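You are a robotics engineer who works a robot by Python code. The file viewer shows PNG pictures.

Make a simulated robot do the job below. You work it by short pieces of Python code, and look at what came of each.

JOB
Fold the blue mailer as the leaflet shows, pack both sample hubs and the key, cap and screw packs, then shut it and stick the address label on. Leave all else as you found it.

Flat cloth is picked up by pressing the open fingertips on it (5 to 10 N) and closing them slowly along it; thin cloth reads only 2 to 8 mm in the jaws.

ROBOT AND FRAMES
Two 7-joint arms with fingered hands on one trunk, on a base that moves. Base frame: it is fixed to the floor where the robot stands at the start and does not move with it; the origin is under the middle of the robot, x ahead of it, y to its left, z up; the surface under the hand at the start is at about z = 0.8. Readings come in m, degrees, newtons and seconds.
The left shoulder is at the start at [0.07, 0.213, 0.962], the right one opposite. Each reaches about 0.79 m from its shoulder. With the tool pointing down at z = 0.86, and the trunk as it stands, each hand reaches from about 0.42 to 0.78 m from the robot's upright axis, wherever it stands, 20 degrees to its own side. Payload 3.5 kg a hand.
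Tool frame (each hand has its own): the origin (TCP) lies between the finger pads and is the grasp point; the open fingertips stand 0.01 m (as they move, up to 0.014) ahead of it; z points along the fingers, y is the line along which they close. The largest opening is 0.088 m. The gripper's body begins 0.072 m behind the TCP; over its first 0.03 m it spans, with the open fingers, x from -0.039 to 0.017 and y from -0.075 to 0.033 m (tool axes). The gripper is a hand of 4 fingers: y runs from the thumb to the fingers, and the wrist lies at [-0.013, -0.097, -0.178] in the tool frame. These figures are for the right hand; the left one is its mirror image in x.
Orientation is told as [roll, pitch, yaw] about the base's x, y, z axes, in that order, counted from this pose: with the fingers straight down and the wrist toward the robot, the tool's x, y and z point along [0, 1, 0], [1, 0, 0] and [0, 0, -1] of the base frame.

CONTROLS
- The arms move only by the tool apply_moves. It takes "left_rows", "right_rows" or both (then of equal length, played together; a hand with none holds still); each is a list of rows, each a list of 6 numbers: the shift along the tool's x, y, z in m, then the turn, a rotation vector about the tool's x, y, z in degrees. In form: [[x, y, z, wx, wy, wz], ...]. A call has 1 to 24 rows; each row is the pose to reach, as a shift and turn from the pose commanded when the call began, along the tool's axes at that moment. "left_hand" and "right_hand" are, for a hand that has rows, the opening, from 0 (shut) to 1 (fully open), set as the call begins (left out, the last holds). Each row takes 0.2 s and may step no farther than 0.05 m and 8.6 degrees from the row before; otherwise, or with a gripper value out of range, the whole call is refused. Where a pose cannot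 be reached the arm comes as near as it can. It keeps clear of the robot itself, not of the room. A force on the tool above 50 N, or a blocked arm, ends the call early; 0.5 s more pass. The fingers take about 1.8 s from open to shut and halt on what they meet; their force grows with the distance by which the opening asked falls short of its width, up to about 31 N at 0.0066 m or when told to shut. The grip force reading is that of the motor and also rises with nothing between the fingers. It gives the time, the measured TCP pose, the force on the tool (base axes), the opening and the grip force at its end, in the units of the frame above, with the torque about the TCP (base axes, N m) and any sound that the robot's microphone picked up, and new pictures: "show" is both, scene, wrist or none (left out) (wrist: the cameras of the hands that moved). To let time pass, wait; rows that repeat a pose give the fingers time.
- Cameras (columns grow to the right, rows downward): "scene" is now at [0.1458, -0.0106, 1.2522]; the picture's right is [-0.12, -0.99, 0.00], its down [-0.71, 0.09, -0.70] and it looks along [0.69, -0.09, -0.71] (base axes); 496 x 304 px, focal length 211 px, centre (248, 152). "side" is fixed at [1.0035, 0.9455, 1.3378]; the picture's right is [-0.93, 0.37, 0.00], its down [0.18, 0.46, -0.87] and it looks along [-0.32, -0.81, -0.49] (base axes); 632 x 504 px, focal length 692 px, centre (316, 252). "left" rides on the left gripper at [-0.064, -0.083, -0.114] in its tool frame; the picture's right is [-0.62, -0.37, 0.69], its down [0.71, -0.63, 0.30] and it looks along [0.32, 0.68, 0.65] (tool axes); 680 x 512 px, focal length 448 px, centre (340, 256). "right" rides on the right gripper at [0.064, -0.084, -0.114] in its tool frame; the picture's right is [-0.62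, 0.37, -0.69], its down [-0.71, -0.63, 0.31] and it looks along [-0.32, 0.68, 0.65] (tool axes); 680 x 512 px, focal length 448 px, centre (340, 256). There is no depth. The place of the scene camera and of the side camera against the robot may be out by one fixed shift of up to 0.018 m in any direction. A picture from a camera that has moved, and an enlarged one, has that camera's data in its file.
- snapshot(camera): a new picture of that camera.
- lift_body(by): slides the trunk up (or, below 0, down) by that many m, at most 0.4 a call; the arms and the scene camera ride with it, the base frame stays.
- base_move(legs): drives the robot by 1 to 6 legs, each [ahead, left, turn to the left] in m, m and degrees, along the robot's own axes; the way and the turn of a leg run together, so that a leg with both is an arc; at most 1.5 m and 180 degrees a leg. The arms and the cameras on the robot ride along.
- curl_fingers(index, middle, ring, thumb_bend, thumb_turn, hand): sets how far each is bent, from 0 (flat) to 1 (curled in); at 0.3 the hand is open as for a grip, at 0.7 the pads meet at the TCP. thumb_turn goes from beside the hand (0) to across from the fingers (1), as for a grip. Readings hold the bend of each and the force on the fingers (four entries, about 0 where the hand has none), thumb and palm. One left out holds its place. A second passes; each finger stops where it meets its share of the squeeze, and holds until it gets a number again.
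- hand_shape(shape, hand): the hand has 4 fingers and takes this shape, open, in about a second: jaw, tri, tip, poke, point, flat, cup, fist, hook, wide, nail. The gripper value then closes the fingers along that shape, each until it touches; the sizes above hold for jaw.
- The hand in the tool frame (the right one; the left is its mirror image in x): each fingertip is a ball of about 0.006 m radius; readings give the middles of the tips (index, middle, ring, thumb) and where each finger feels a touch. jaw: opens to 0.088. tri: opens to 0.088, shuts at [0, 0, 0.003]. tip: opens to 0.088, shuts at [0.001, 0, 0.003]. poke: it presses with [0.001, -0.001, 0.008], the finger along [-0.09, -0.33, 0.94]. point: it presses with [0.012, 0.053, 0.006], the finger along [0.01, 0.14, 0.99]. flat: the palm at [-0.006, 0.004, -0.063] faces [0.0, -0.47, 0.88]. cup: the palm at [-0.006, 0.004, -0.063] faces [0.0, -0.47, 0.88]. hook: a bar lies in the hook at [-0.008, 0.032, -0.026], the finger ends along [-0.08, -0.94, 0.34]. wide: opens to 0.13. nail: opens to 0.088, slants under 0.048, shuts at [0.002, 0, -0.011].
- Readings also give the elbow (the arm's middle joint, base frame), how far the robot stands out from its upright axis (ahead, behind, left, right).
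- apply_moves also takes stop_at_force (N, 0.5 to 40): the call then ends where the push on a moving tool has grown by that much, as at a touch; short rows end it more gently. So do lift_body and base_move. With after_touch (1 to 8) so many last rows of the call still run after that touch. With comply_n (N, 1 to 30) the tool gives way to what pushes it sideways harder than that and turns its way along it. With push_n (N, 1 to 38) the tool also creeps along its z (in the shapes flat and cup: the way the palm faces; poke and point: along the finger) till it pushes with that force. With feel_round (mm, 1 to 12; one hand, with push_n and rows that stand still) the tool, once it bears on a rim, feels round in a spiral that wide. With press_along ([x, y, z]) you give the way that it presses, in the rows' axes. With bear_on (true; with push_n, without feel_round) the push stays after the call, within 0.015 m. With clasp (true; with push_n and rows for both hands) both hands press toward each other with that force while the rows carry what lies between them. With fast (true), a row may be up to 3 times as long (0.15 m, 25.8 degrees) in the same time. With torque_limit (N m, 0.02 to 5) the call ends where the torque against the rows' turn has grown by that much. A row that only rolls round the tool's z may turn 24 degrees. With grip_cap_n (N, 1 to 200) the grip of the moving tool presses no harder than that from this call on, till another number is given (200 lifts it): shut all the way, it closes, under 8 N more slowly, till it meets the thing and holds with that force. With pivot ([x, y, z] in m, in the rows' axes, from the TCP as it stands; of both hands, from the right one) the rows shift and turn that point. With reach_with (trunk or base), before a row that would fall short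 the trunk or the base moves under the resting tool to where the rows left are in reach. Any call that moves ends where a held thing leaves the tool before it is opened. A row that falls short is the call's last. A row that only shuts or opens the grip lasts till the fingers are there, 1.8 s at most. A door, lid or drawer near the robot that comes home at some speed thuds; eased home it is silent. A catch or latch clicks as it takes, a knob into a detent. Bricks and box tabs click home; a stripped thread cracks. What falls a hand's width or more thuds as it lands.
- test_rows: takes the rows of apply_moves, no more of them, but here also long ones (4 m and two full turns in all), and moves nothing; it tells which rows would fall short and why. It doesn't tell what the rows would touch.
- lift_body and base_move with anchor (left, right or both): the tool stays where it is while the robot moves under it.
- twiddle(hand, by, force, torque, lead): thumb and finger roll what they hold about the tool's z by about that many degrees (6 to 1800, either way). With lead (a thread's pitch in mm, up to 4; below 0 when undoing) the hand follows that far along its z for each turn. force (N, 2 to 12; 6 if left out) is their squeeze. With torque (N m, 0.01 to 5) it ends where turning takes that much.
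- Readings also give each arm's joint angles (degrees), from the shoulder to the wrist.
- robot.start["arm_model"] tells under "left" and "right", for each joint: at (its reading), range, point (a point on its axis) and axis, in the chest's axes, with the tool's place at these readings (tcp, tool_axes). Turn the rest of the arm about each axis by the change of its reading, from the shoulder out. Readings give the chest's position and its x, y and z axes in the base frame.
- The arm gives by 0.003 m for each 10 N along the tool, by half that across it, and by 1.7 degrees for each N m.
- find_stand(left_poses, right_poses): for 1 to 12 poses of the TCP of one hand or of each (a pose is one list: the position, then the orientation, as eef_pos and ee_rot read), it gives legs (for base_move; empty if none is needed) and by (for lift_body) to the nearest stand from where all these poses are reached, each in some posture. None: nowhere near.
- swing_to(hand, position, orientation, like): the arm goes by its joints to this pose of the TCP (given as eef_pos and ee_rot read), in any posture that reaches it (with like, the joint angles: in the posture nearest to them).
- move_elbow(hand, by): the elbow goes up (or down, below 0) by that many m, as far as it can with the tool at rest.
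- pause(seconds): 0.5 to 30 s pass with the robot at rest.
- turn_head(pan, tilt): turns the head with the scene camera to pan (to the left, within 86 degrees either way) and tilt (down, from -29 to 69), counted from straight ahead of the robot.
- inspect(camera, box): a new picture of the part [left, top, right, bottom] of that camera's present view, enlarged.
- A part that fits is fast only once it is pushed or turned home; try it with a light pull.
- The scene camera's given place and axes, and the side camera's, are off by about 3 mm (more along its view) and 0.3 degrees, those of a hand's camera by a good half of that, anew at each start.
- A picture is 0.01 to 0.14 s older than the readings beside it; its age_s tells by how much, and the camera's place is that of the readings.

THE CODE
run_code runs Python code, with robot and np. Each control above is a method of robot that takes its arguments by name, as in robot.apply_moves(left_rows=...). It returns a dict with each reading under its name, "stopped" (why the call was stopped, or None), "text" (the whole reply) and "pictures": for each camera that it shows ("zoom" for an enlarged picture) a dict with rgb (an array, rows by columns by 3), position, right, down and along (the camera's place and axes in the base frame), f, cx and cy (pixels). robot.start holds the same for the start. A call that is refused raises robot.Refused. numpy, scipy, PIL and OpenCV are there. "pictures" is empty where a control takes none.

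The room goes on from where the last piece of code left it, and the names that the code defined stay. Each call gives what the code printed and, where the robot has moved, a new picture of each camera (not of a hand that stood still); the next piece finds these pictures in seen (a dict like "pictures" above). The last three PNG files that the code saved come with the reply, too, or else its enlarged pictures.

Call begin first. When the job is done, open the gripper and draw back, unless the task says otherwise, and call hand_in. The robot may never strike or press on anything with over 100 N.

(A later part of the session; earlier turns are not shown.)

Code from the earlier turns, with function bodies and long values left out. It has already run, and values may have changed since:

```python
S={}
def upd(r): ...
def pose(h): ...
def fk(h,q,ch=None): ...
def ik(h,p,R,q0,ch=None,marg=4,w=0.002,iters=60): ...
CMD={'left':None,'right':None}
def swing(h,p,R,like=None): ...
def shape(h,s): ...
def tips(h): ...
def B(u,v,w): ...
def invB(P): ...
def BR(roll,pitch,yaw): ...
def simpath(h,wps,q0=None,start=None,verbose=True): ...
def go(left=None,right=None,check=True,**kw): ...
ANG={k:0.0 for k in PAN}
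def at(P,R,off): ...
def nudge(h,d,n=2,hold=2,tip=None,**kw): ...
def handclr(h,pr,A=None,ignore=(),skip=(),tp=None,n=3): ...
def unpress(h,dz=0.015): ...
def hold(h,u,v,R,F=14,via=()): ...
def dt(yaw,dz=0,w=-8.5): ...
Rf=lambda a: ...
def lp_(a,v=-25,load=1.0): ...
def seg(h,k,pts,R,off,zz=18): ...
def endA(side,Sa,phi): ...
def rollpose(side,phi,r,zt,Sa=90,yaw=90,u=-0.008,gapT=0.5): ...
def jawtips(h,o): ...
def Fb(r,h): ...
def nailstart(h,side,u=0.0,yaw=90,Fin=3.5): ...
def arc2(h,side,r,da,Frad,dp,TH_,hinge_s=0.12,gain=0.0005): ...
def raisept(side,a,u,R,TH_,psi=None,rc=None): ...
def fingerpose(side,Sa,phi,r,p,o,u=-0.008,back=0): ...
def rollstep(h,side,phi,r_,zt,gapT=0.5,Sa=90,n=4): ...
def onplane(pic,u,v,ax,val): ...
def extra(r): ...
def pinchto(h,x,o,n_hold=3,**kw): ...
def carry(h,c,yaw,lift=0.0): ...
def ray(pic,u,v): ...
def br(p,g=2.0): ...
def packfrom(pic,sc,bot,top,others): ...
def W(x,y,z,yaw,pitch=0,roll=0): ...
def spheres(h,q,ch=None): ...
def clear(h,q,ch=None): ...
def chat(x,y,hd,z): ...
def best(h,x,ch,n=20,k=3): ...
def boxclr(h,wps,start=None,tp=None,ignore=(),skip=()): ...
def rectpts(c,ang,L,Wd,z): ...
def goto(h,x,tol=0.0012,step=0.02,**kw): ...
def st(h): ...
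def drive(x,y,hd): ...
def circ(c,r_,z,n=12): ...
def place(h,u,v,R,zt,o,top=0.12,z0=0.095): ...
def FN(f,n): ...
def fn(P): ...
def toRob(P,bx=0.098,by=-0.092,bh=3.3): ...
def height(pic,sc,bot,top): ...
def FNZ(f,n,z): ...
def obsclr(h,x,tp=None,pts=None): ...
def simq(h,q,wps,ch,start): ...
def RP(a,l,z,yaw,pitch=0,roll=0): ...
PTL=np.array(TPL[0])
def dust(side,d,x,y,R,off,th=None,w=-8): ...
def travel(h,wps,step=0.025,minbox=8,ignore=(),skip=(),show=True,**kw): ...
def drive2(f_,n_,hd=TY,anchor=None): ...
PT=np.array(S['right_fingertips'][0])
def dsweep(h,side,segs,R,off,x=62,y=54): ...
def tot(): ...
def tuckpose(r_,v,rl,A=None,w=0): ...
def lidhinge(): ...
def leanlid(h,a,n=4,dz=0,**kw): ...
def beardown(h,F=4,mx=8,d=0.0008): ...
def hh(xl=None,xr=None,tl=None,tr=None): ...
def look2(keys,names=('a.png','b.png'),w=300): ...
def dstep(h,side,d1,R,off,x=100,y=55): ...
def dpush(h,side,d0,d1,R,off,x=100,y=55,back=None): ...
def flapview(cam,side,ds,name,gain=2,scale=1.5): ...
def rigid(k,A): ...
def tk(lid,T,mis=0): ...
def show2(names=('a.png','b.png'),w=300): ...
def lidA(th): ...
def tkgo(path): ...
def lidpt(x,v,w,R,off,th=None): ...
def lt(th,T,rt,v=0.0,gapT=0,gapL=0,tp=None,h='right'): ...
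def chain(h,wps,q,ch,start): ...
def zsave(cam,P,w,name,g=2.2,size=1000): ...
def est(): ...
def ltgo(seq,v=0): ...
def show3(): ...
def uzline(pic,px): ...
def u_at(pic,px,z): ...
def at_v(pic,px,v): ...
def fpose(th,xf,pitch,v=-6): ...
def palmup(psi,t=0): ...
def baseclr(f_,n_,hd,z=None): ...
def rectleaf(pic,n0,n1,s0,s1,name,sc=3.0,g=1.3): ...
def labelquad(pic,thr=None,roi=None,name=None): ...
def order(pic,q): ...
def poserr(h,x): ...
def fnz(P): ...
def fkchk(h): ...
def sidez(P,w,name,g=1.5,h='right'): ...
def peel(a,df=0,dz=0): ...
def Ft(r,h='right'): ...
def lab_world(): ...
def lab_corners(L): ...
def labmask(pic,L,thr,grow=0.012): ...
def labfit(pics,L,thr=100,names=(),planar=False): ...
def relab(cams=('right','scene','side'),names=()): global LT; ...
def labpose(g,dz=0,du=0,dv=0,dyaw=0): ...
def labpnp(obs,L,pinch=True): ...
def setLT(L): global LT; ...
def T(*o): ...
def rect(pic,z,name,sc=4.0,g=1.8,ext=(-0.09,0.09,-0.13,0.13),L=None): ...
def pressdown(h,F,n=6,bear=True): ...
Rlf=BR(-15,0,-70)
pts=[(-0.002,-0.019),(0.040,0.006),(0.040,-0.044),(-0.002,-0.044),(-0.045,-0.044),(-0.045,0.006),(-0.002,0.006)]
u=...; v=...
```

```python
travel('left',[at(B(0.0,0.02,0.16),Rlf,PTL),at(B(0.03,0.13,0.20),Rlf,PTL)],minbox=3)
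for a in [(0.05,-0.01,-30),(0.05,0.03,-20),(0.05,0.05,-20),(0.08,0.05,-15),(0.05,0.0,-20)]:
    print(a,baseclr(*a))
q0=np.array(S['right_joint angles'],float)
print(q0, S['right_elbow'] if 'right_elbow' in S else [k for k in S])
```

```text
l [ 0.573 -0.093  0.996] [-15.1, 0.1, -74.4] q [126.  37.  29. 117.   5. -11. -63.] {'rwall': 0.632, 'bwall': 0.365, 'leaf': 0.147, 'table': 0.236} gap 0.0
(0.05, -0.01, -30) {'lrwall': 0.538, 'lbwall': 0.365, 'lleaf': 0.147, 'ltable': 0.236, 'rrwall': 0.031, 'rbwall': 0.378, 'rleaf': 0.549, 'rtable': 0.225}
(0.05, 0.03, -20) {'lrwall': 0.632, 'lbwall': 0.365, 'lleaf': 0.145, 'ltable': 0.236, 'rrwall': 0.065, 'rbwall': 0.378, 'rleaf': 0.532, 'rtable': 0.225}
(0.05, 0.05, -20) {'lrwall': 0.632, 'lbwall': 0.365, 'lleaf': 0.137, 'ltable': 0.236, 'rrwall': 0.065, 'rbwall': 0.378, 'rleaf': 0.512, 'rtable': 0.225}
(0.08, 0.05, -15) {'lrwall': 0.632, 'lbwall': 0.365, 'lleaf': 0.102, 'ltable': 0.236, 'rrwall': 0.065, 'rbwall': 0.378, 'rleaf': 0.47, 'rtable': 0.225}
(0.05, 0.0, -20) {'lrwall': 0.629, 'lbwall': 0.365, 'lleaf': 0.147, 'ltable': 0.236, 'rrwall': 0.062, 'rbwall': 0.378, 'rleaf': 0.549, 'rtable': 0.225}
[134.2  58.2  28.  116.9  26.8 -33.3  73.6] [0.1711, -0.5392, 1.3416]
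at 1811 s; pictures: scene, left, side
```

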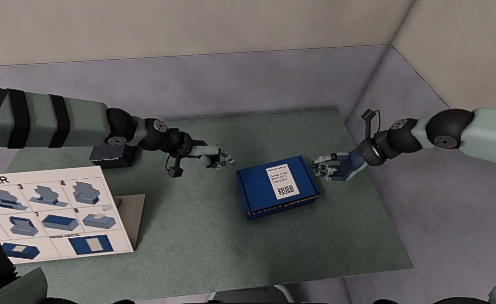

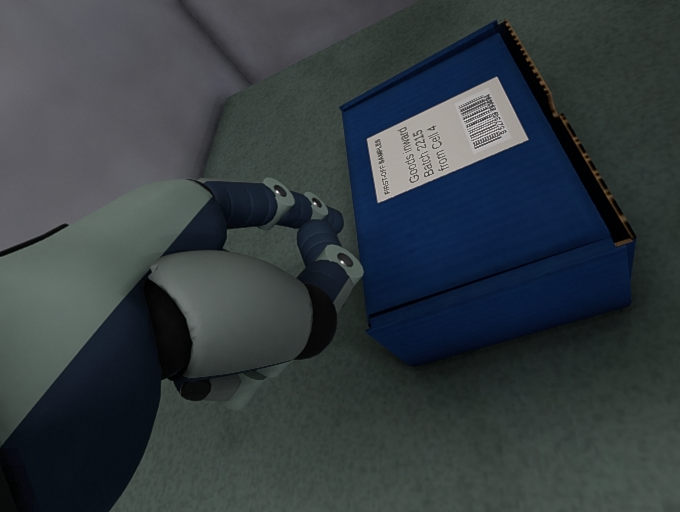

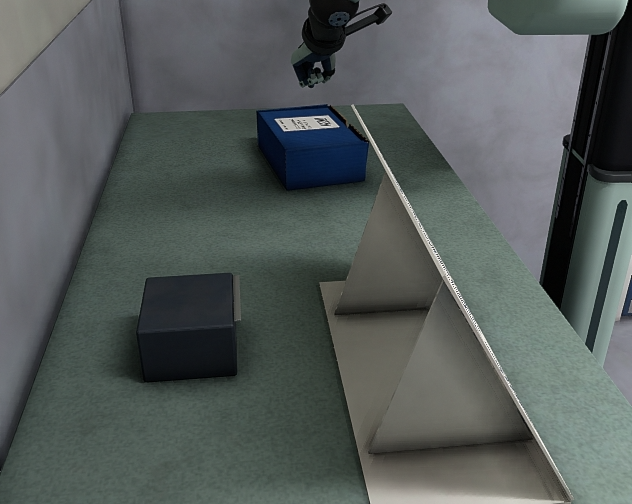

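```python
ANG['F']=84
print(ANG)
Rb=BR(-10,10,-95)
for (f_,n_,hd,z) in [(0.05,0.03,-20,1.24),(0.05,0.0,-25,1.2),(0.02,0.0,-25,1.2)]:
    x,y=FN(f_,n_);ch=chat(x,y,hd,z)
    xl=at(B(0.084,0.005,0.056),Rb,PTL)
    o=best('left',xl,ch,n=8,k=1)
    print((f_,n_,hd,z),'L',[(round(a,3),round(m),np.round(q)) for a,m,cl,q in o])
    for rp in [(0,-20,0),(0,-20,30),(0,-15,55),(10,-15,55),(0,-30,20)]:
        Rr=BR(*rp);xr=at(B(-0.096,-0.02,0.058),Rr,PT)
        o=best('right',xr,ch,n=8,k=1)
        print('   ',rp,[(round(a,3),round(m),round(cl['rwall'],3),np.round(q)) for a,m,cl,q in o],hh(xl,xr))
```

```text
{'base': 0.0, 'F': 84, 'K': np.float64(94.10289143640789), 'lid': 89.7, 'T': 89, 'FeL': 90, 'KeL': 90, 'SL': 90, 'PL': 90, 'IL': 90, 'DL': 93, 'FeR': 90, 'KeR': 90, 'SR': 90, 'PR': 90, 'IR': 90, 'DR': 90}
(0.05, 0.03, -20, 1.24) L []
    (0, -20, 0) [(0.122, 24, np.float64(0.144), array([  83.,   40.,   19.,  118.,  -60.,   49., -104.]))] (207, 't0', 'f0')
    (0, -20, 30) [(np.float64(0.133), 35, np.float64(0.143), array([ 95.,  39.,   5., 104., -49.,  11., -95.]))] (197, 't0', 'f1')
    (0, -15, 55) [(np.float64(0.138), 36, np.float64(0.154), array([ 98.,  31.,   1.,  87., -48., -16., -90.]))] (176, 't0', 'f2')
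    (10, -15, 55) [(np.float64(0.134), 58, np.float64(0.141), array([ 92.,  42.,  24.,  80., -26., -36., -93.]))] (170, 't0', 'f2')
    (0, -30, 20) [(np.float64(0.099), 36, np.float64(0.099), array([  71.,   56.,   36.,  105.,  -48.,   11., -112.]))] (201, 't0', 'f1')
(0.05, 0.0, -25, 1.2) L []
    (0, -20, 0) [(np.float64(0.068), 19, np.float64(0.068), array([  56.,   54.,   70.,  125.,  -29.,   51., -118.]))] (207, 't0', 'f0')
    (0, -20, 30) [(0.077, 15, np.float64(0.171), array([102.,   8., -15., 108., -69.,  25., -79.]))] (197, 't0', 'f1')
    (0, -15, 55) [(np.float64(0.135), 49, np.float64(0.135), array([104.,  28.,  11.,  93., -35., -17., -91.]))] (176, 't0', 'f2')
    (10, -15, 55) [(0.118, 24, np.float64(0.135), array([ 99.,  15.,  -6.,  78., -60., -20., -67.]))] (170, 't0', 'f2')
    (0, -30, 20) [(0.079, 16, np.float64(0.138), array([  91.,   27.,    4.,  110.,  -68.,   29., -100.]))] (201, 't0', 'f1')
(0.02, 0.0, -25, 1.2) L []
    (0, -20, 0) [(np.float64(0.096), 24, np.float64(0.096), array([ 85.,  41.,  40., 120., -28.,  52., -93.]))] (207, 't0', 'f0')
    (0, -20, 30) [(np.float64(0.133), 40, np.float64(0.144), array([103.,  26.,   7., 104., -44.,  14., -83.]))] (197, 't0', 'f1')
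    (0, -15, 55) [(np.float64(0.138), 47, np.float64(0.149), array([102.,  25.,  12.,  85., -37., -20., -85.]))] (176, 't0', 'f2')
    (10, -15, 55) [(np.float64(0.121), 57, np.float64(0.121), array([ 93.,  34.,  35.,  77., -15., -38., -91.]))] (170, 't0', 'f2')
    (0, -30, 20) [(np.float64(0.087), 37, np.float64(0.087), array([  84.,   43.,   31.,  107.,  -43.,   19., -103.]))] (201, 't0', 'f1')
at 1811 s; pictures: none, as the robot has not moved
```

```python
for (f_,n_,hd,z) in [(0.08,0.0,-25,1.22),(0.08,0.0,-30,1.2),(0.10,0.0,-25,1.24)]:
    x,y=FN(f_,n_);ch=chat(x,y,hd,z)
    print((f_,n_,hd,z))
    for rp in [(-10,10,-95),(-10,0,-90),(-15,0,-80),(-20,5,-85)]:
        Rb_=BR(*rp);xl=at(B(0.089,0.03,0.060),Rb_,PTL)
        o=best('left',xl,ch,n=6,k=1)
        print('  L',rp,[(round(float(a),3),round(m),np.round(q)) for a,m,cl,q in o],handclr('left',xl,ignore=('t0',)))
    for rp in [(0,-15,55),(5,-20,45)]:
        Rr=BR(*rp);xr=at(B(-0.096,0.03,0.060),Rr,PT)
        o=best('right',xr,ch,n=6,k=1)
        print('  R',rp,[(round(float(a),3),round(m),round(float(cl['rwall']),3),np.round(q)) for a,m,cl,q in o],handclr('right',xr,ignore=('t0',),tp=None))
```

```text
(0.08, 0.0, -25, 1.22)
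  L (-10, 10, -95) [(0.128, 26, array([ 90.,   3.,  22.,  37., -10., -54., -64.]))] [(10, 'K', 'th'), (13, 'lid', 'th'), (32, 'IL', 'th')]
  L (-10, 0, -90) [(0.146, 37, array([ 88.,  14.,  44.,  49.,   8., -43., -84.]))] [(5, 'K', 'th'), (9, 'lid', 'th'), (27, 'IL', 'th')]
  L (-15, 0, -80) [(0.141, 32, array([ 93.,   9.,  15.,  53., -29., -34., -45.]))] [(-2, 'K', 'th'), (2, 'lid', 'th'), (23, 'IL', 'th')]
  L (-20, 5, -85) [(0.147, 32, array([ 85.,   9.,  40.,  37.,   5., -55., -70.]))] [(4, 'K', 'th'), (7, 'lid', 'th'), (27, 'IL', 'th')]
  R (0, -15, 55) [(0.103, 39, 0.103, array([  97.,   38.,   30.,  105.,  -15.,   -8., -105.]))] [(3, 'F', 'f2'), (12, 'lid', 'f2'), (13, 'T', 'f1')]
  R (5, -20, 45) [] [(1, 'F', 'f2'), (13, 'T', 'f2'), (13, 'lid', 'f2')]
(0.08, 0.0, -30, 1.2)
  L (-10, 10, -95) [(0.157, 34, array([  88.,   14.,   64.,   39.,   50.,  -42., -115.]))] [(10, 'K', 'th'), (13, 'lid', 'th'), (32, 'IL', 'th')]
  L (-10, 0, -90) [(0.133, 49, array([ 92.,  26.,  50.,  61.,  17., -37., -90.]))] [(5, 'K', 'th'), (9, 'lid', 'th'), (27, 'IL', 'th')]
  L (-15, 0, -80) [(0.143, 39, array([100.,  16.,  14.,  65., -26., -30., -48.]))] [(-2, 'K', 'th'), (2, 'lid', 'th'), (23, 'IL', 'th')]
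  L (-20, 5, -85) [(0.147, 43, array([ 93.,  20.,  40.,  53.,   7., -48., -71.]))] [(4, 'K', 'th'), (7, 'lid', 'th'), (27, 'IL', 'th')]
  R (0, -15, 55) [(0.071, 41, 0.071, array([  81.,   45.,   66.,  103.,   15.,  -10., -116.]))] [(3, 'F', 'f2'), (12, 'lid', 'f2'), (13, 'T', 'f1')]
  R (5, -20, 45) [(0.132, 40, 0.139, array([101.,  22.,  13., 104., -40.,  -2., -89.]))] [(1, 'F', 'f2'), (13, 'T', 'f2'), (13, 'lid', 'f2')]
(0.1, 0.0, -25, 1.24)
  L (-10, 10, -95) [(0.13, 26, array([ 92.,   3.,  19.,  46., -14., -47., -62.]))] [(10, 'K', 'th'), (13, 'lid', 'th'), (32, 'IL', 'th')]
  L (-10, 0, -90) [(0.137, 41, array([  83.,   18.,   60.,   53.,   25.,  -36., -101.]))] [(5, 'K', 'th'), (9, 'lid', 'th'), (27, 'IL', 'th')]
  L (-15, 0, -80) [(0.136, 40, array([ 90.,  17.,  37.,  61.,  -2., -32., -69.]))] [(-2, 'K', 'th'), (2, 'lid', 'th'), (23, 'IL', 'th')]
  L (-20, 5, -85) [(0.147, 30, array([  79.,    9.,   67.,   32.,   44.,  -46., -106.]))] [(4, 'K', 'th'), (7, 'lid', 'th'), (27, 'IL', 'th')]
  R (0, -15, 55) [(0.073, 37, 0.073, array([  43.,   53.,  110.,  104.,   35.,   -3., -134.]))] [(3, 'F', 'f2'), (12, 'lid', 'f2'), (13, 'T', 'f1')]
  R (5, -20, 45) [(0.116, 39, 0.116, array([  93.,   34.,   17.,  105.,  -37.,   -1., -100.]))] [(1, 'F', 'f2'), (13, 'T', 'f2'), (13, 'lid', 'f2')]
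at 1811 s; pictures: none, as the robot has not moved
```

```python
tpP=np.array(S['left_fingertips'])*[-1,1,1]
print(np.round(tpP,3),PT,PTL)
x,y=FN(0.07,0.0);ch=chat(x,y,-27,1.22)
for rp in [(0,-20,20),(0,-30,30),(-10,-25,30),(-15,-30,40),(-20,-25,45),(0,-35,35),(-10,-35,45),(10,-30,20)]:
    Rr=BR(*rp);xr=at(B(-0.090,0.03,0.062),Rr,PT)
    o=best('right',xr,ch,n=8,k=1)
    print('  R',rp,[(round(float(a),3),round(m),round(float(cl['rwall']),3),np.round(q)) for a,m,cl,q in o],handclr('right',xr,ignore=('t0',),tp=tpP))
```

```text
[[ 0.011  0.054  0.   ]
 [-0.008 -0.005 -0.047]
 [-0.021 -0.008 -0.053]
 [ 0.015  0.026 -0.024]] [ 0.0122  0.0511 -0.0002] [-0.0112  0.0534 -0.0001]
  R (0, -20, 20) [(0.131, 26, 0.168, array([ 95.,  18.,  10., 118., -52.,  40., -92.]))] [(3, 'F', 'f0'), (14, 'T', 'f0'), (15, 'lid', 'f0')]
  R (0, -30, 30) [(0.124, 28, 0.126, array([  86.,   29.,   17.,  107.,  -56.,   19., -105.]))] [(4, 'F', 'f0'), (15, 'T', 'f0'), (16, 'lid', 'f0')]
  R (-10, -25, 30) [(0.075, 27, 0.075, array([  70.,   47.,   50.,  117.,  -31.,   27., -127.]))] [(5, 'F', 'f0'), (16, 'T', 'f0'), (17, 'lid', 'f0')]
  R (-15, -30, 40) [(0.111, 24, 0.132, array([  85.,   27.,   16.,  108.,  -60.,   23., -120.]))] [(6, 'F', 'f0'), (17, 'T', 'f0'), (18, 'lid', 'f0')]
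  R (-20, -25, 45) [(0.09, 32, 0.09, array([  82.,   40.,   33.,  112.,  -39.,   19., -130.]))] [(6, 'F', 'f0'), (17, 'T', 'f0'), (18, 'lid', 'f0')]
  R (0, -35, 35) [(0.106, 32, 0.106, array([  79.,   35.,   26.,  101.,  -52.,    6., -108.]))] [(5, 'F', 'f0'), (15, 'T', 'f0'), (17, 'lid', 'f0')]
  R (-10, -35, 45) [(0.096, 37, 0.096, array([  78.,   39.,   32.,  101.,  -47.,    2., -118.]))] [(6, 'F', 'f0'), (16, 'T', 'f0'), (17, 'lid', 'f0')]
  R (10, -30, 20) [(0.107, 33, 0.107, array([  81.,   35.,   25.,  108.,  -51.,   17., -100.]))] [(4, 'F', 'f0'), (14, 'T', 'f0'), (16, 'lid', 'f0')]
at 1811 s; pictures: none, as the robot has not moved
```

```python
print(baseclr(0.05,0.06,-20))
drive2(0.05,0.06,-20)
Rr=BR(0,-25,35)
q0=np.array(S['right_joint angles'],float)
p0,_=pose('right');print(p0)
for P in [B(-0.09,0.03,0.22),B(-0.07,0.0,0.22),B(-0.08,0.02,0.20)]:
    xr=at(P,Rr,PT)
    q,e,a=ik('right',xr[0],xr[1],np.array([125,30,20,110,-20,0,-60.]))
    w={};zs=[];hm=999
    for t in np.linspace(0,1,25):
        qq=q0+(q-q0)*t
        for k,v in clear('right',qq).items(): w[k]=min(w.get(k,9),round(float(v),3))
        pp,RR=fk('right',qq)[:2]
        zs.append(handclr('right',(pp,RR),n=1)[0][0]);hm=min(hm,hh(None,(pp,RR))[0])
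    print(np.round(q),round(e,4),w,min(zs),hm)
```

```text
{'lrwall': 0.632, 'lbwall': 0.365, 'lleaf': 0.131, 'ltable': 0.236, 'rrwall': 0.065, 'rbwall': 0.378, 'rleaf': 0.502, 'rtable': 0.225}
[0.0581, 0.0407, -20.4] [0.0618, 0.0421, 1.2431] [] None
[ 0.3952 -0.2612  1.0396]
[131.  51.   1. 125. -31.   2. -94.] 0.0001 {'rwall': 0.121, 'bwall': 0.473, 'leaf': 0.472, 'table': 0.214} 113 180
[130.  50.   2. 117. -31.  -4. -91.] 0.0 {'rwall': 0.121, 'bwall': 0.473, 'leaf': 0.485, 'table': 0.215} 108 191
[125.  49.   3. 119. -34.   1. -94.] 0.0 {'rwall': 0.121, 'bwall': 0.473, 'leaf': 0.474, 'table': 0.208} 91 182
at 1812 s; pictures: scene, right, left, side
```

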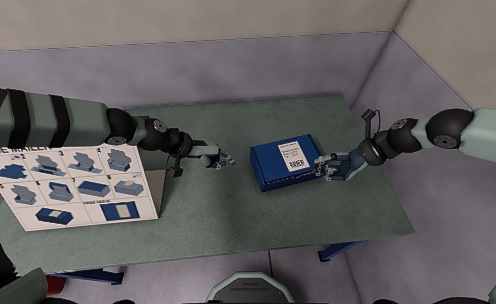

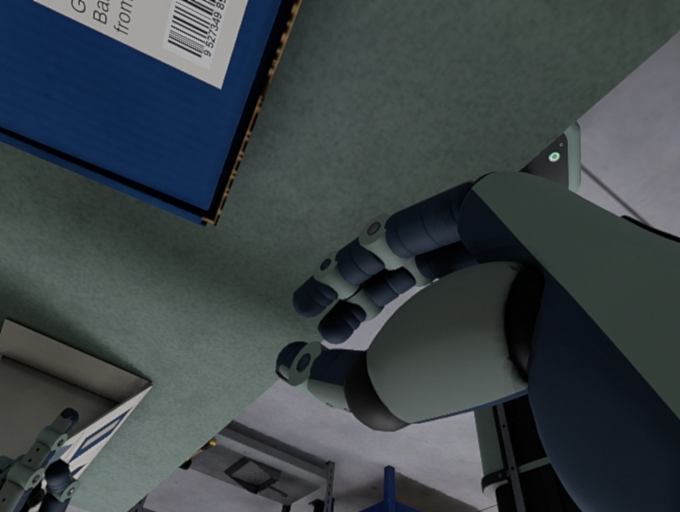

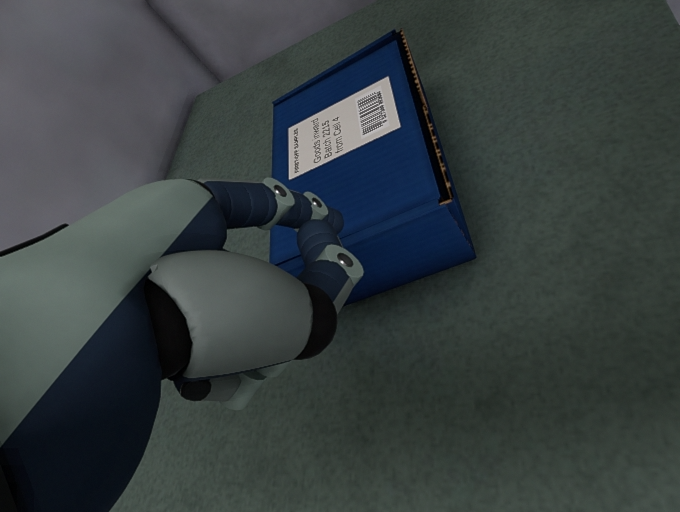

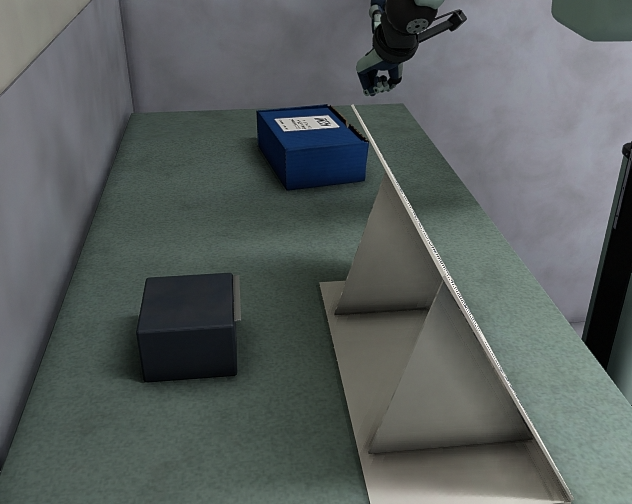

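```python
xr=at(B(-0.07,0.0,0.22),Rr,PT)
q,e,a=ik('right',xr[0],xr[1],np.array([125,30,20,110,-20,0,-60.]))
r=swing('right',xr[0],xr[1],like=q)
r=robot.apply_moves(right_rows=[[0]*6],grip_cap_n=200);upd(r)
shape('right','point')
st('right');print(S['right_fingertips'])
print(baseclr(0.07,0.0,-27))
```

```text
t 1816.0 stopped: None
  right [0.4345, -0.3066, 0.9997] [0.3, -25.0, 31.1] F [-0.8, 0.1, -1.2] gap 0.0099 ff [0.0, 0.0, 0.1, 0.0, 0.1, 0.1] q [130.8, 50.2, 0.6, 117.2, -31.5, -4.4, -90.5]
   stops so far: 1
r [ 0.434 -0.306  1.   ] [0.3, -25.0, 30.9] q [131.  50.   1. 117. -31.  -4. -90.] {'rwall': 0.137, 'bwall': 0.485, 'leaf': 0.508, 'table': 0.239} gap 0.0
[[0.0114, 0.0546, -0.0014], [-0.0084, -0.0051, -0.0462], [-0.0211, -0.0087, -0.0471], [0.0144, 0.0279, -0.0228]]
{'lrwall': 0.581, 'lbwall': 0.431, 'lleaf': 0.133, 'ltable': 0.237, 'rrwall': 0.063, 'rbwall': 0.46, 'rleaf': 0.508, 'rtable': 0.239}
at 1818 s; pictures: scene, right, side
```

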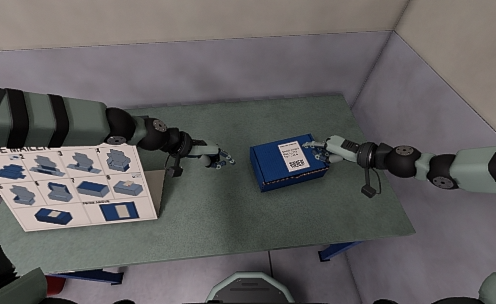

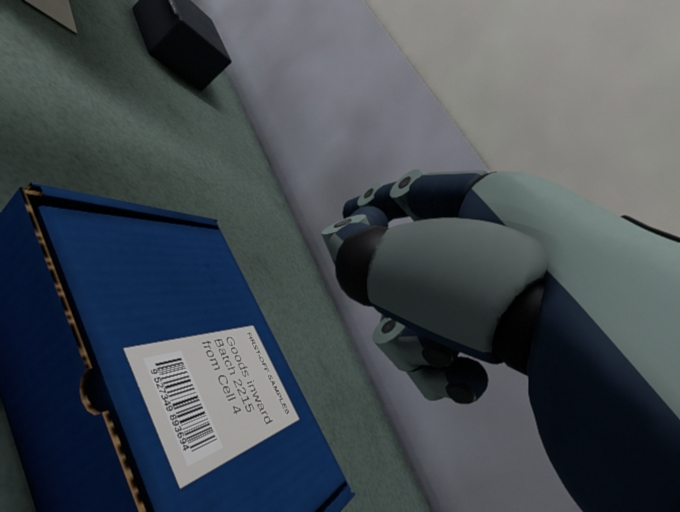

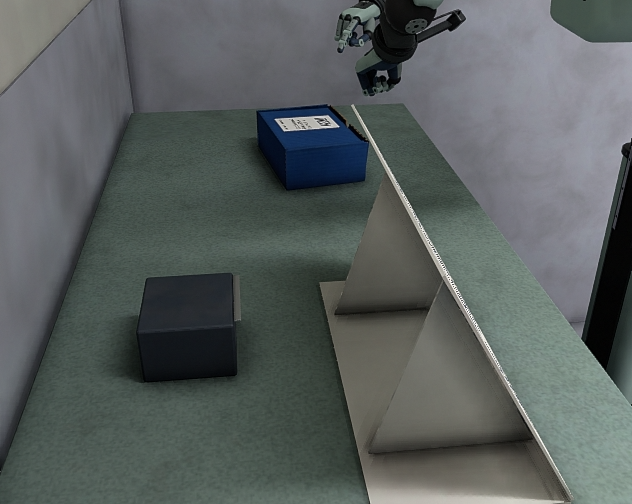

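```python
travel('right',[at(B(-0.08,0.06,0.17),Rr,PT)])
w=baseclr(0.075,0.01,-26);print(w)
if w['rrwall']>0.06:
    drive2(0.075,0.01,-26)
st('left');st('right')
Rb=BR(-10,10,-95)
simpath('left',[at(B(0.06,0.09,0.17),Rb,PTL),at(B(0.096,0.02,0.13),Rb,PTL),at(B(0.096,0.02,0.06),Rb,PTL)])
simpath('right',[at(B(-0.11,0.02,0.14),Rr,PT),at(B(-0.11,0.02,0.06),Rr,PT),at(B(-0.085,0.02,0.06),Rr,PT)])
```

```text
r [ 0.427 -0.246  0.946] [-0.2, -25.2, 31.0] q [114.  46.   9. 121. -37.   9. -99.] {'rwall': 0.151, 'bwall': 0.506, 'leaf': 0.451, 'table': 0.187} gap 0.0
{'lrwall': 0.599, 'lbwall': 0.427, 'lleaf': 0.133, 'ltable': 0.237, 'rrwall': 0.086, 'rbwall': 0.477, 'rleaf': 0.451, 'rtable': 0.187}
[0.0754, -0.0048, -25.6] [0.0783, -0.0094, 1.2413] [] None
l [ 0.508 -0.106  0.996] [-15.3, 0.1, -79.9] q [126.  37.  29. 117.   5. -11. -62.] {'rwall': 0.598, 'bwall': 0.426, 'leaf': 0.177, 'table': 0.237} gap 0.0
r [ 0.414 -0.331  0.945] [-0.2, -24.8, 25.4] q [114.  46.   9. 121. -37.   9. -98.] {'rwall': 0.085, 'bwall': 0.5, 'leaf': 0.536, 'table': 0.186} gap 0.0
left sim err 0.003 jointmargin 9 {'rwall': 0.511, 'bwall': 0.242, 'leaf': 0.176, 'table': 0.108} [ 77.  -4.  28.  11.  -0. -64. -72.]
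right sim err 0.000 jointmargin 22 {'rwall': 0.09, 'bwall': 0.501, 'leaf': 0.488, 'table': 0.078} [  87.   35.   20.  104.  -45.    9. -103.]
at 1821 s; pictures: scene, right, left, side
```

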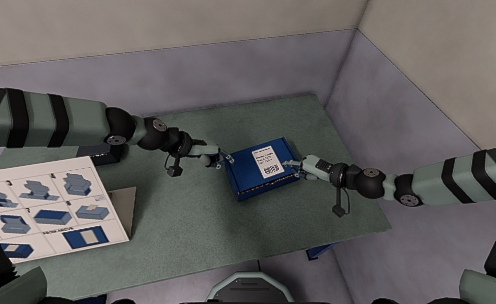

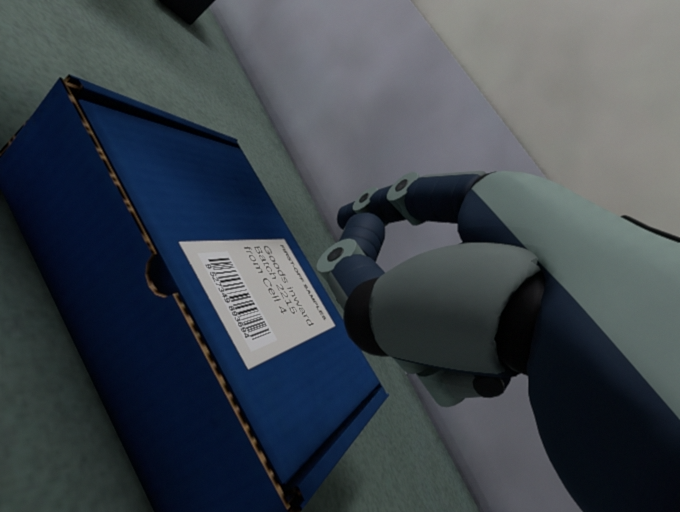

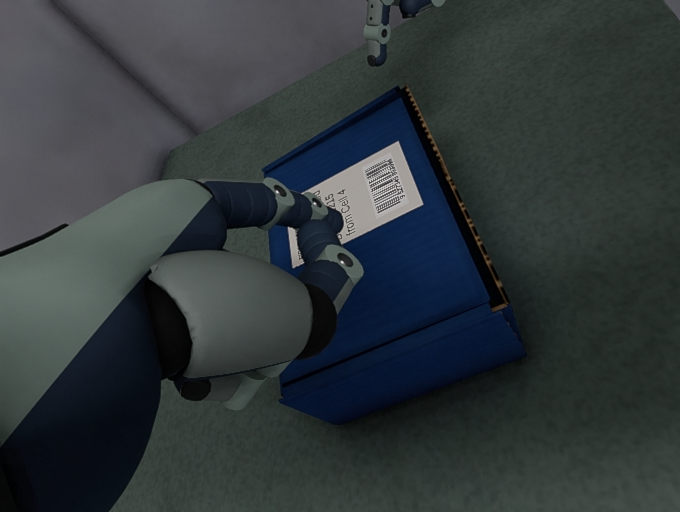

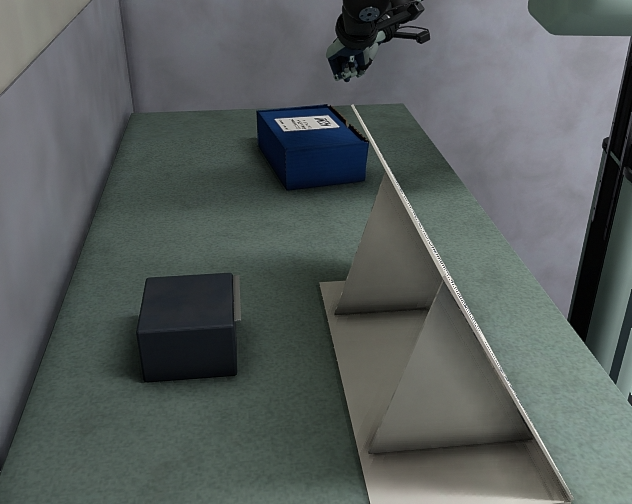

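```python
upd(robot.lift_body(by=-0.04));CMD['left']=CMD['right']=None
print(S['chest position'],handclr('right',pose('right')),handclr('left',pose('left')))
wl=[at(B(0.06,0.08,0.16),Rb,PTL),at(B(0.098,0.02,0.13),Rb,PTL),at(B(0.098,0.02,0.060),Rb,PTL)]
me,w,q=simpath('left',wl)
print(boxclr('left',wl))
if me<0.002:
    travel('left',wl[:2],minbox=8)
    goto('left',wl[2],stop_at_force=3)
    print(np.round(invB(tips('left')[0])*1000,1),S['left_finger forces'])
```

```text
[0.078, -0.0084, 1.2033] [(43, 'F', 't0'), (50, 'lid', 't0'), (53, 'T', 't0')] [(68, 'PL', 't0'), (71, 'IL', 't0'), (72, 'SL', 't0')]
left sim err 0.000 jointmargin 22 {'rwall': 0.512, 'bwall': 0.24, 'leaf': 0.156, 'table': 0.107} [ 86.  -1.  30.  25.   3. -61. -73.]
(16, 'K', 't0')
l [ 0.656 -0.214  0.938] [-9.9, 10.1, -99.1] q [100.   3.  30.  42.   4. -59. -70.] {'rwall': 0.509, 'bwall': 0.241, 'leaf': 0.21, 'table': 0.18} gap 0.0
[97.3 18.8 60. ] [0.0, 0.1, 0.0, 0.0, 0.1, 0.1]
at 1830 s; pictures: scene, right, left, side
```

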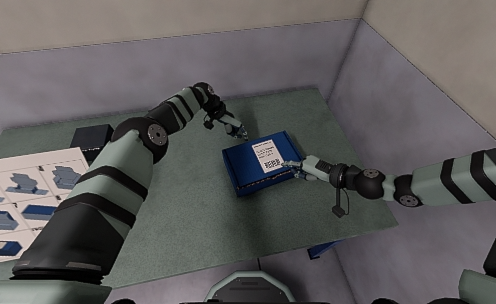

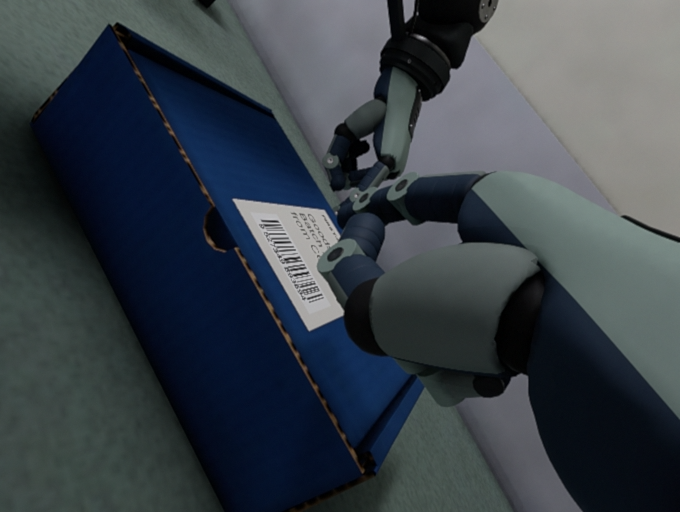

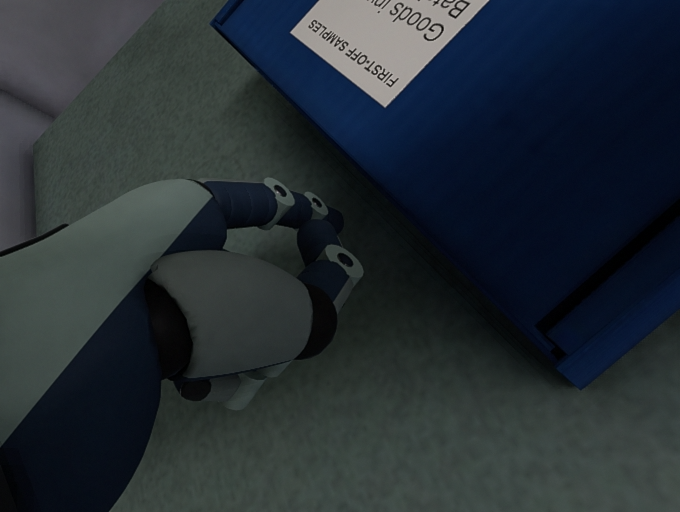

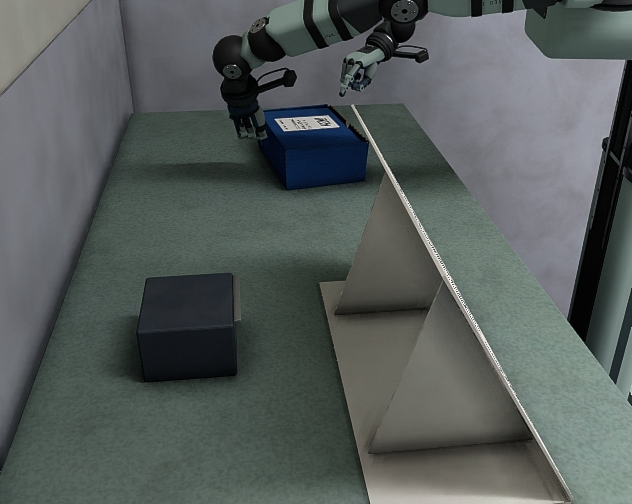

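```python
goto('left',at(B(0.090,0.016,0.060),Rb,PTL),stop_at_force=2)
for i in range(6):
    r=nudge('left',[-0.0012,0,0],n=1,hold=2,tip=0)
    if r['left_finger forces'][0]>0.5: break
PTr=np.array(S['right_fingertips'][0])
wr=[at(B(-0.112,-0.02,0.125),Rr,PTr),at(B(-0.112,0.02,0.10),Rr,PTr)]
travel('right',wr,minbox=8)
goto('right',at(B(-0.105,0.022,0.063),Rr,PTr),stop_at_force=3)
st('right');print(np.round(invB(tips('right')[0])*1000,1),S['right_finger forces'])
zsave('scene',B(0,0,0.06),130,'a.png',g=1.5);None
```

```text
l tip [87.9 15.4 60.6] F [-0.4  0.3  0.4] [0.1, 0.1, 0.0, 0.0, 0.1, 0.0] 
l tip [87.4 15.8 59.2] F [-0.3 -0.1  0.2] [0.1, 0.0, 0.0, 0.0, 0.1, 0.0] 
l tip [86.1 14.3 60.9] F [ 0.1 -0.7 -0. ] [0.1, 0.1, 0.0, 0.0, 0.1, 0.0] 
l tip [85.2 16.  60.3] F [-0.4 -0.2  0.1] [0.0, 0.1, 0.0, 0.1, 0.0, 0.1] 
l tip [82.1 15.8 60.6] F [-0.  -0.3 -0.2] [0.0, 0.0, 0.0, 0.1, 0.0, 0.1] 
l tip [81.7 14.9 58.5] F [0.  0.2 0.2] [0.0, 0.1, 0.0, 0.0, 0.1, 0.0] 
r [ 0.393 -0.282  0.879] [-0.1, -24.8, 31.3] q [ 105.   42.   11.  123.  -41.   10. -107.] {'rwall': 0.095, 'bwall': 0.529, 'leaf': 0.494, 'table': 0.12} gap 0.0
r [ 0.402 -0.282  0.84 ] [0.2, -24.7, 31.0] q [  96.   39.   15.  115.  -44.   10. -106.] {'rwall': 0.106, 'bwall': 0.521, 'leaf': 0.49, 'table': 0.082} gap 0.0
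[-103.7   21.7   62.3] [0.0, 0.0, 0.0, 0.0, 0.0, 0.1]
at 1840 s; pictures: scene, right, left, side, a.png
```

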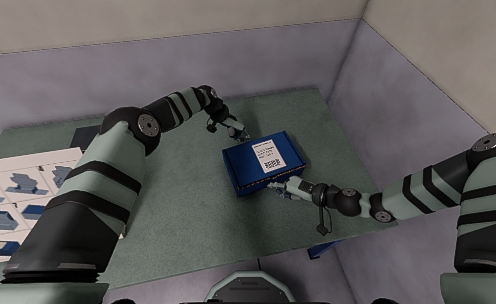

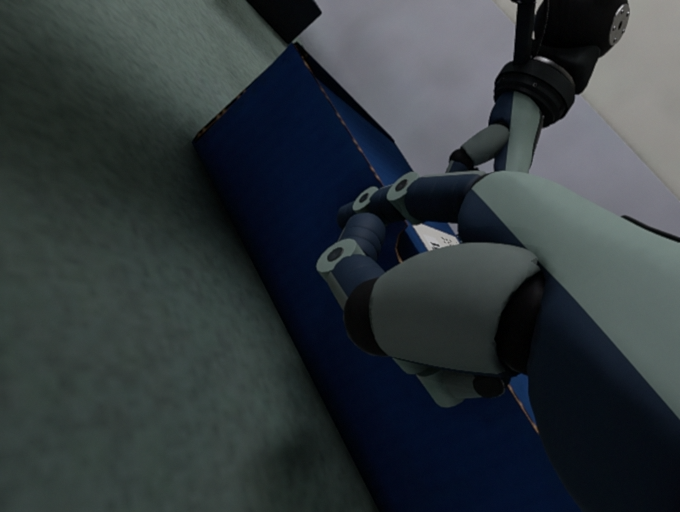

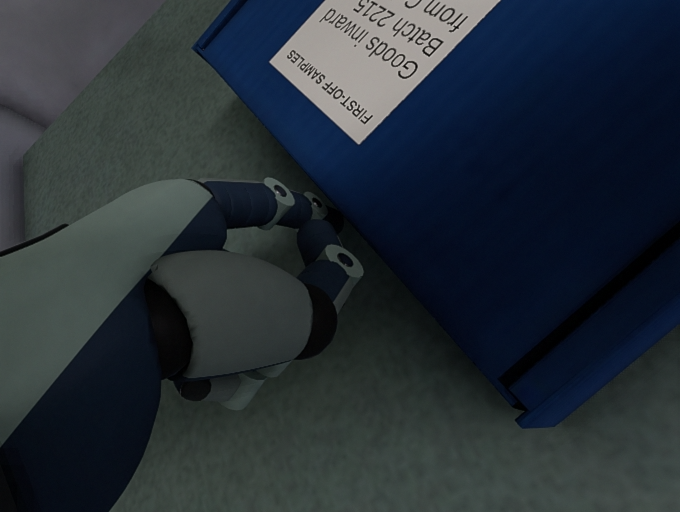

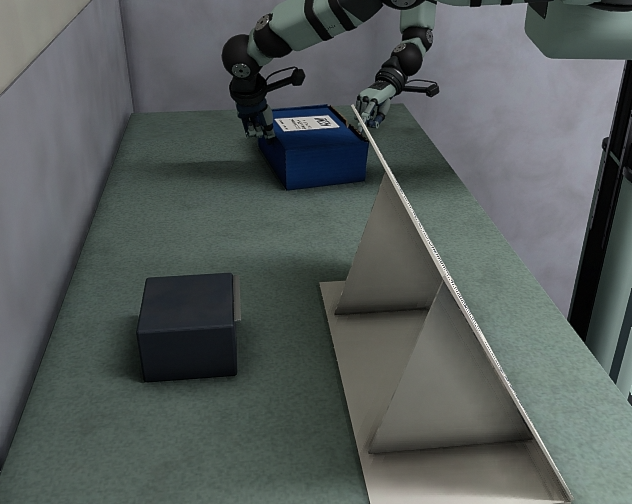

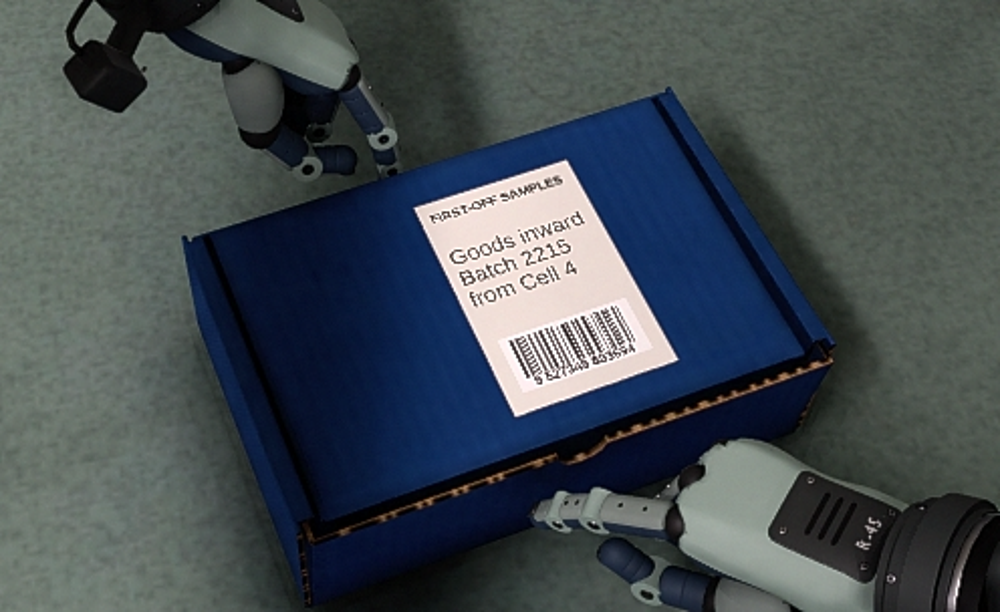

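```python
print(handclr('right',at(B(-0.085,0.022,0.063),Rr,PTr),ignore=('t0',),n=4))
for i in range(14):
    r=nudge('right',[0.002 if i else 0.008,0,0],n=1 if i else 3,hold=2,tip=0)
    fl=r['left_finger forces'][0];fr=max(r['right_finger forces'])
    print('    left',np.round(invB(tips('left')[0])*1000,1),fl)
    if fr>5 or fl>4 or r['stopped']: break
zsave('scene',B(0,0,0.06),130,'a.png',g=1.5);zsave('side',B(0,0,0.06),200,'b.png',g=1.5);None
```

```text
[(0, 'F', 'f0'), (11, 'T', 'f0'), (12, 'lid', 'f0'), (47, 'table', 'th')]
r tip [-96.2  21.9  62.8] F [ 0.3  0.1 -0.8] [0.1, 0.1, 0.0, 0.0, 0.0, 0.0] 
    left [81.6 15.  58.5] 0.1
r tip [-94.4  22.8  63.4] F [-1.1 -0.1  0.2] [1.2, 0.0, 0.0, 0.0, 0.0, 0.0] 
    left [81.6 15.  58.7] 0.0
r tip [-93.3  23.   63.6] F [-1.6 -0.2 -0.6] [1.4, 0.0, 0.0, 0.1, 0.0, 0.1] 
    left [81.6 15.  58.6] 0.3
r tip [-89.9  22.4  62.9] F [-2.7  0.8 -0.2] [2.3, 0.0, 0.0, 0.1, 0.0, 0.0] 
    left [82.3 15.8 58.8] 0.8
r tip [-88.7  21.3  64.2] F [-2.4  0.9 -0.2] [2.6, 0.0, 0.0, 0.1, 0.0, 0.0] 
    left [83.1 16.9 59.2] 1.2
r tip [-85.2  21.3  65.1] F [-3.1  0.2  0.5] [3.6, 0.0, 0.0, 0.0, 0.1, 0.1] 
    left [83.3 16.9 59.3] 2.2
r tip [-85.7  20.8  62.8] F [-4.   0.3  1.1] [4.7, 0.0, 0.1, 0.0, 0.0, 0.0] 
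    left [82.9 15.8 59.9] 3.2
r tip [-82.2  22.   63. ] F [-5.7 -0.2  0.6] [5.3, 0.0, 0.0, 0.1, 0.0, 0.0] 
    left [84.3 15.1 61.1] 4.2
at 1847 s; pictures: scene, right, side, a.png, b.png
```

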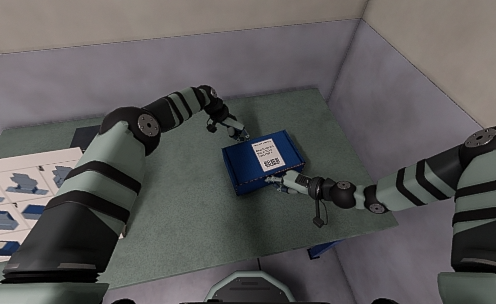

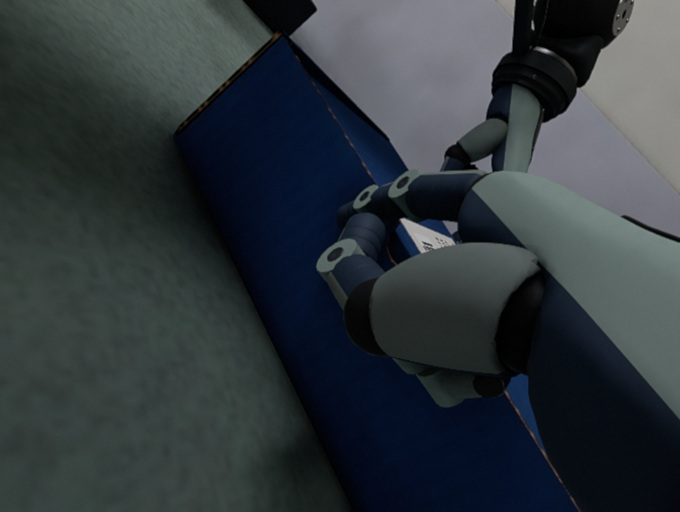

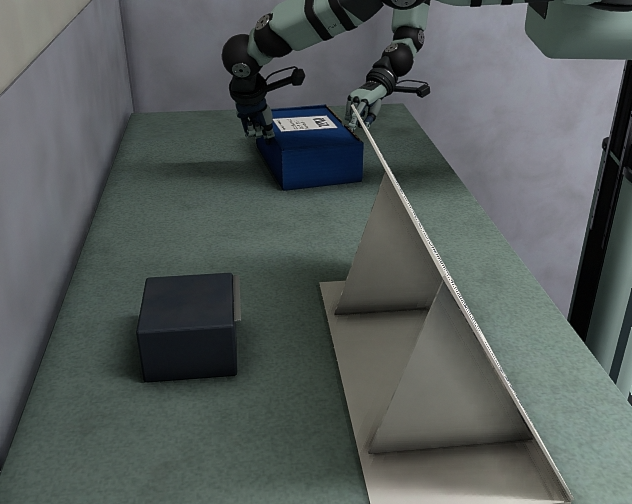

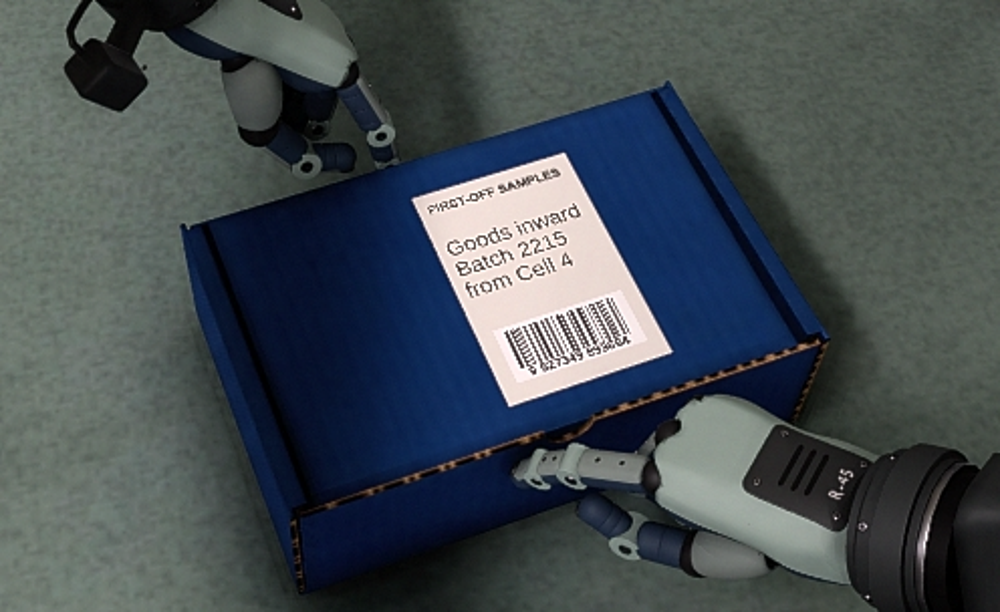

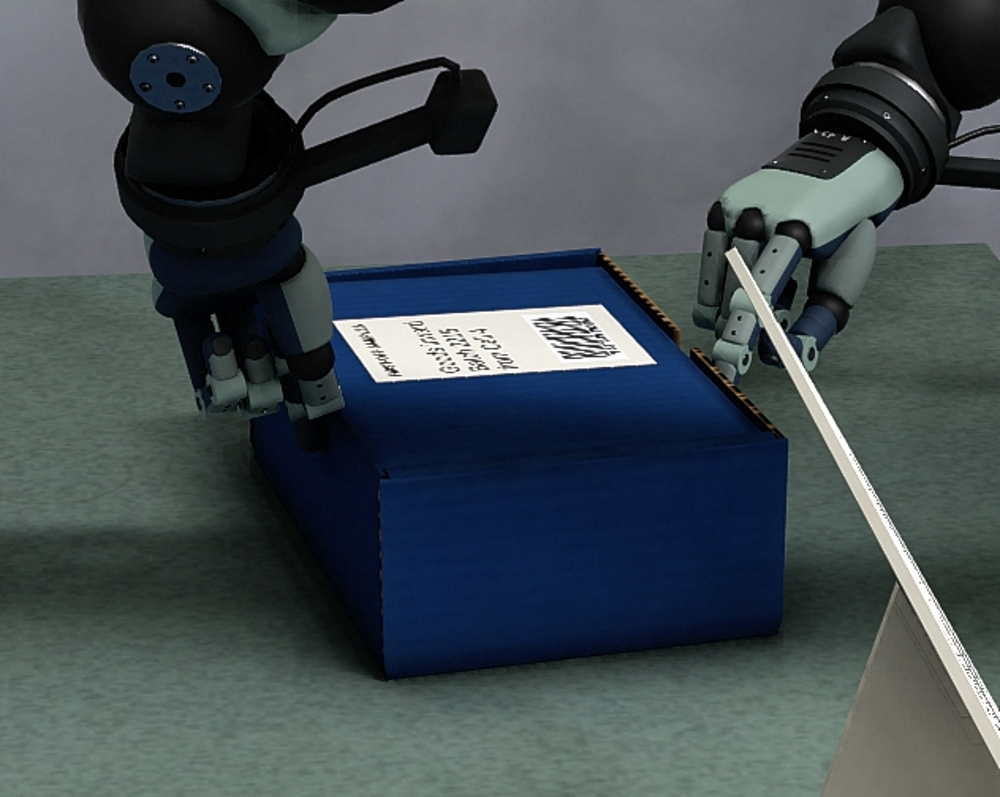

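```python
r=nudge('right',[0.002,0,0],n=1,hold=2,tip=0);print(r['left_finger forces'])
upd(robot.pause(seconds=4))
r=nudge('right',[-0.008,0,0],n=6,hold=2,tip=0)
r=nudge('right',[-0.02,0,0],n=5,hold=2,tip=0)
upd(robot.pause(seconds=4))
print(S['left_finger forces'])
zsave('scene',B(0,0,0.06),130,'a.png',g=1.5);zsave('side',B(0,0,0.06),200,'b.png',g=1.5);None
```

```text
r tip [-81.3  21.6  63.6] F [-7.5  0.2  2.3] [8.0, 0.1, 0.0, 0.0, 0.0, 0.0] 
[6.1, 0.0, 0.0, 0.0, 0.0, 0.1]
r tip [-87.5  22.3  64.1] F [-2.5 -0.1 -0.6] [1.8, 0.0, 0.0, 0.0, 0.1, 0.0] 
r tip [-107.2   22.1   62.3] F [-0.4 -0.   0.2] [0.0, 0.0, 0.0, 0.1, 0.1, 0.0] 
[0.1, 0.0, 0.0, 0.0, 0.0, 0.1]
at 1860 s; pictures: scene, right, side, a.png, b.png
```

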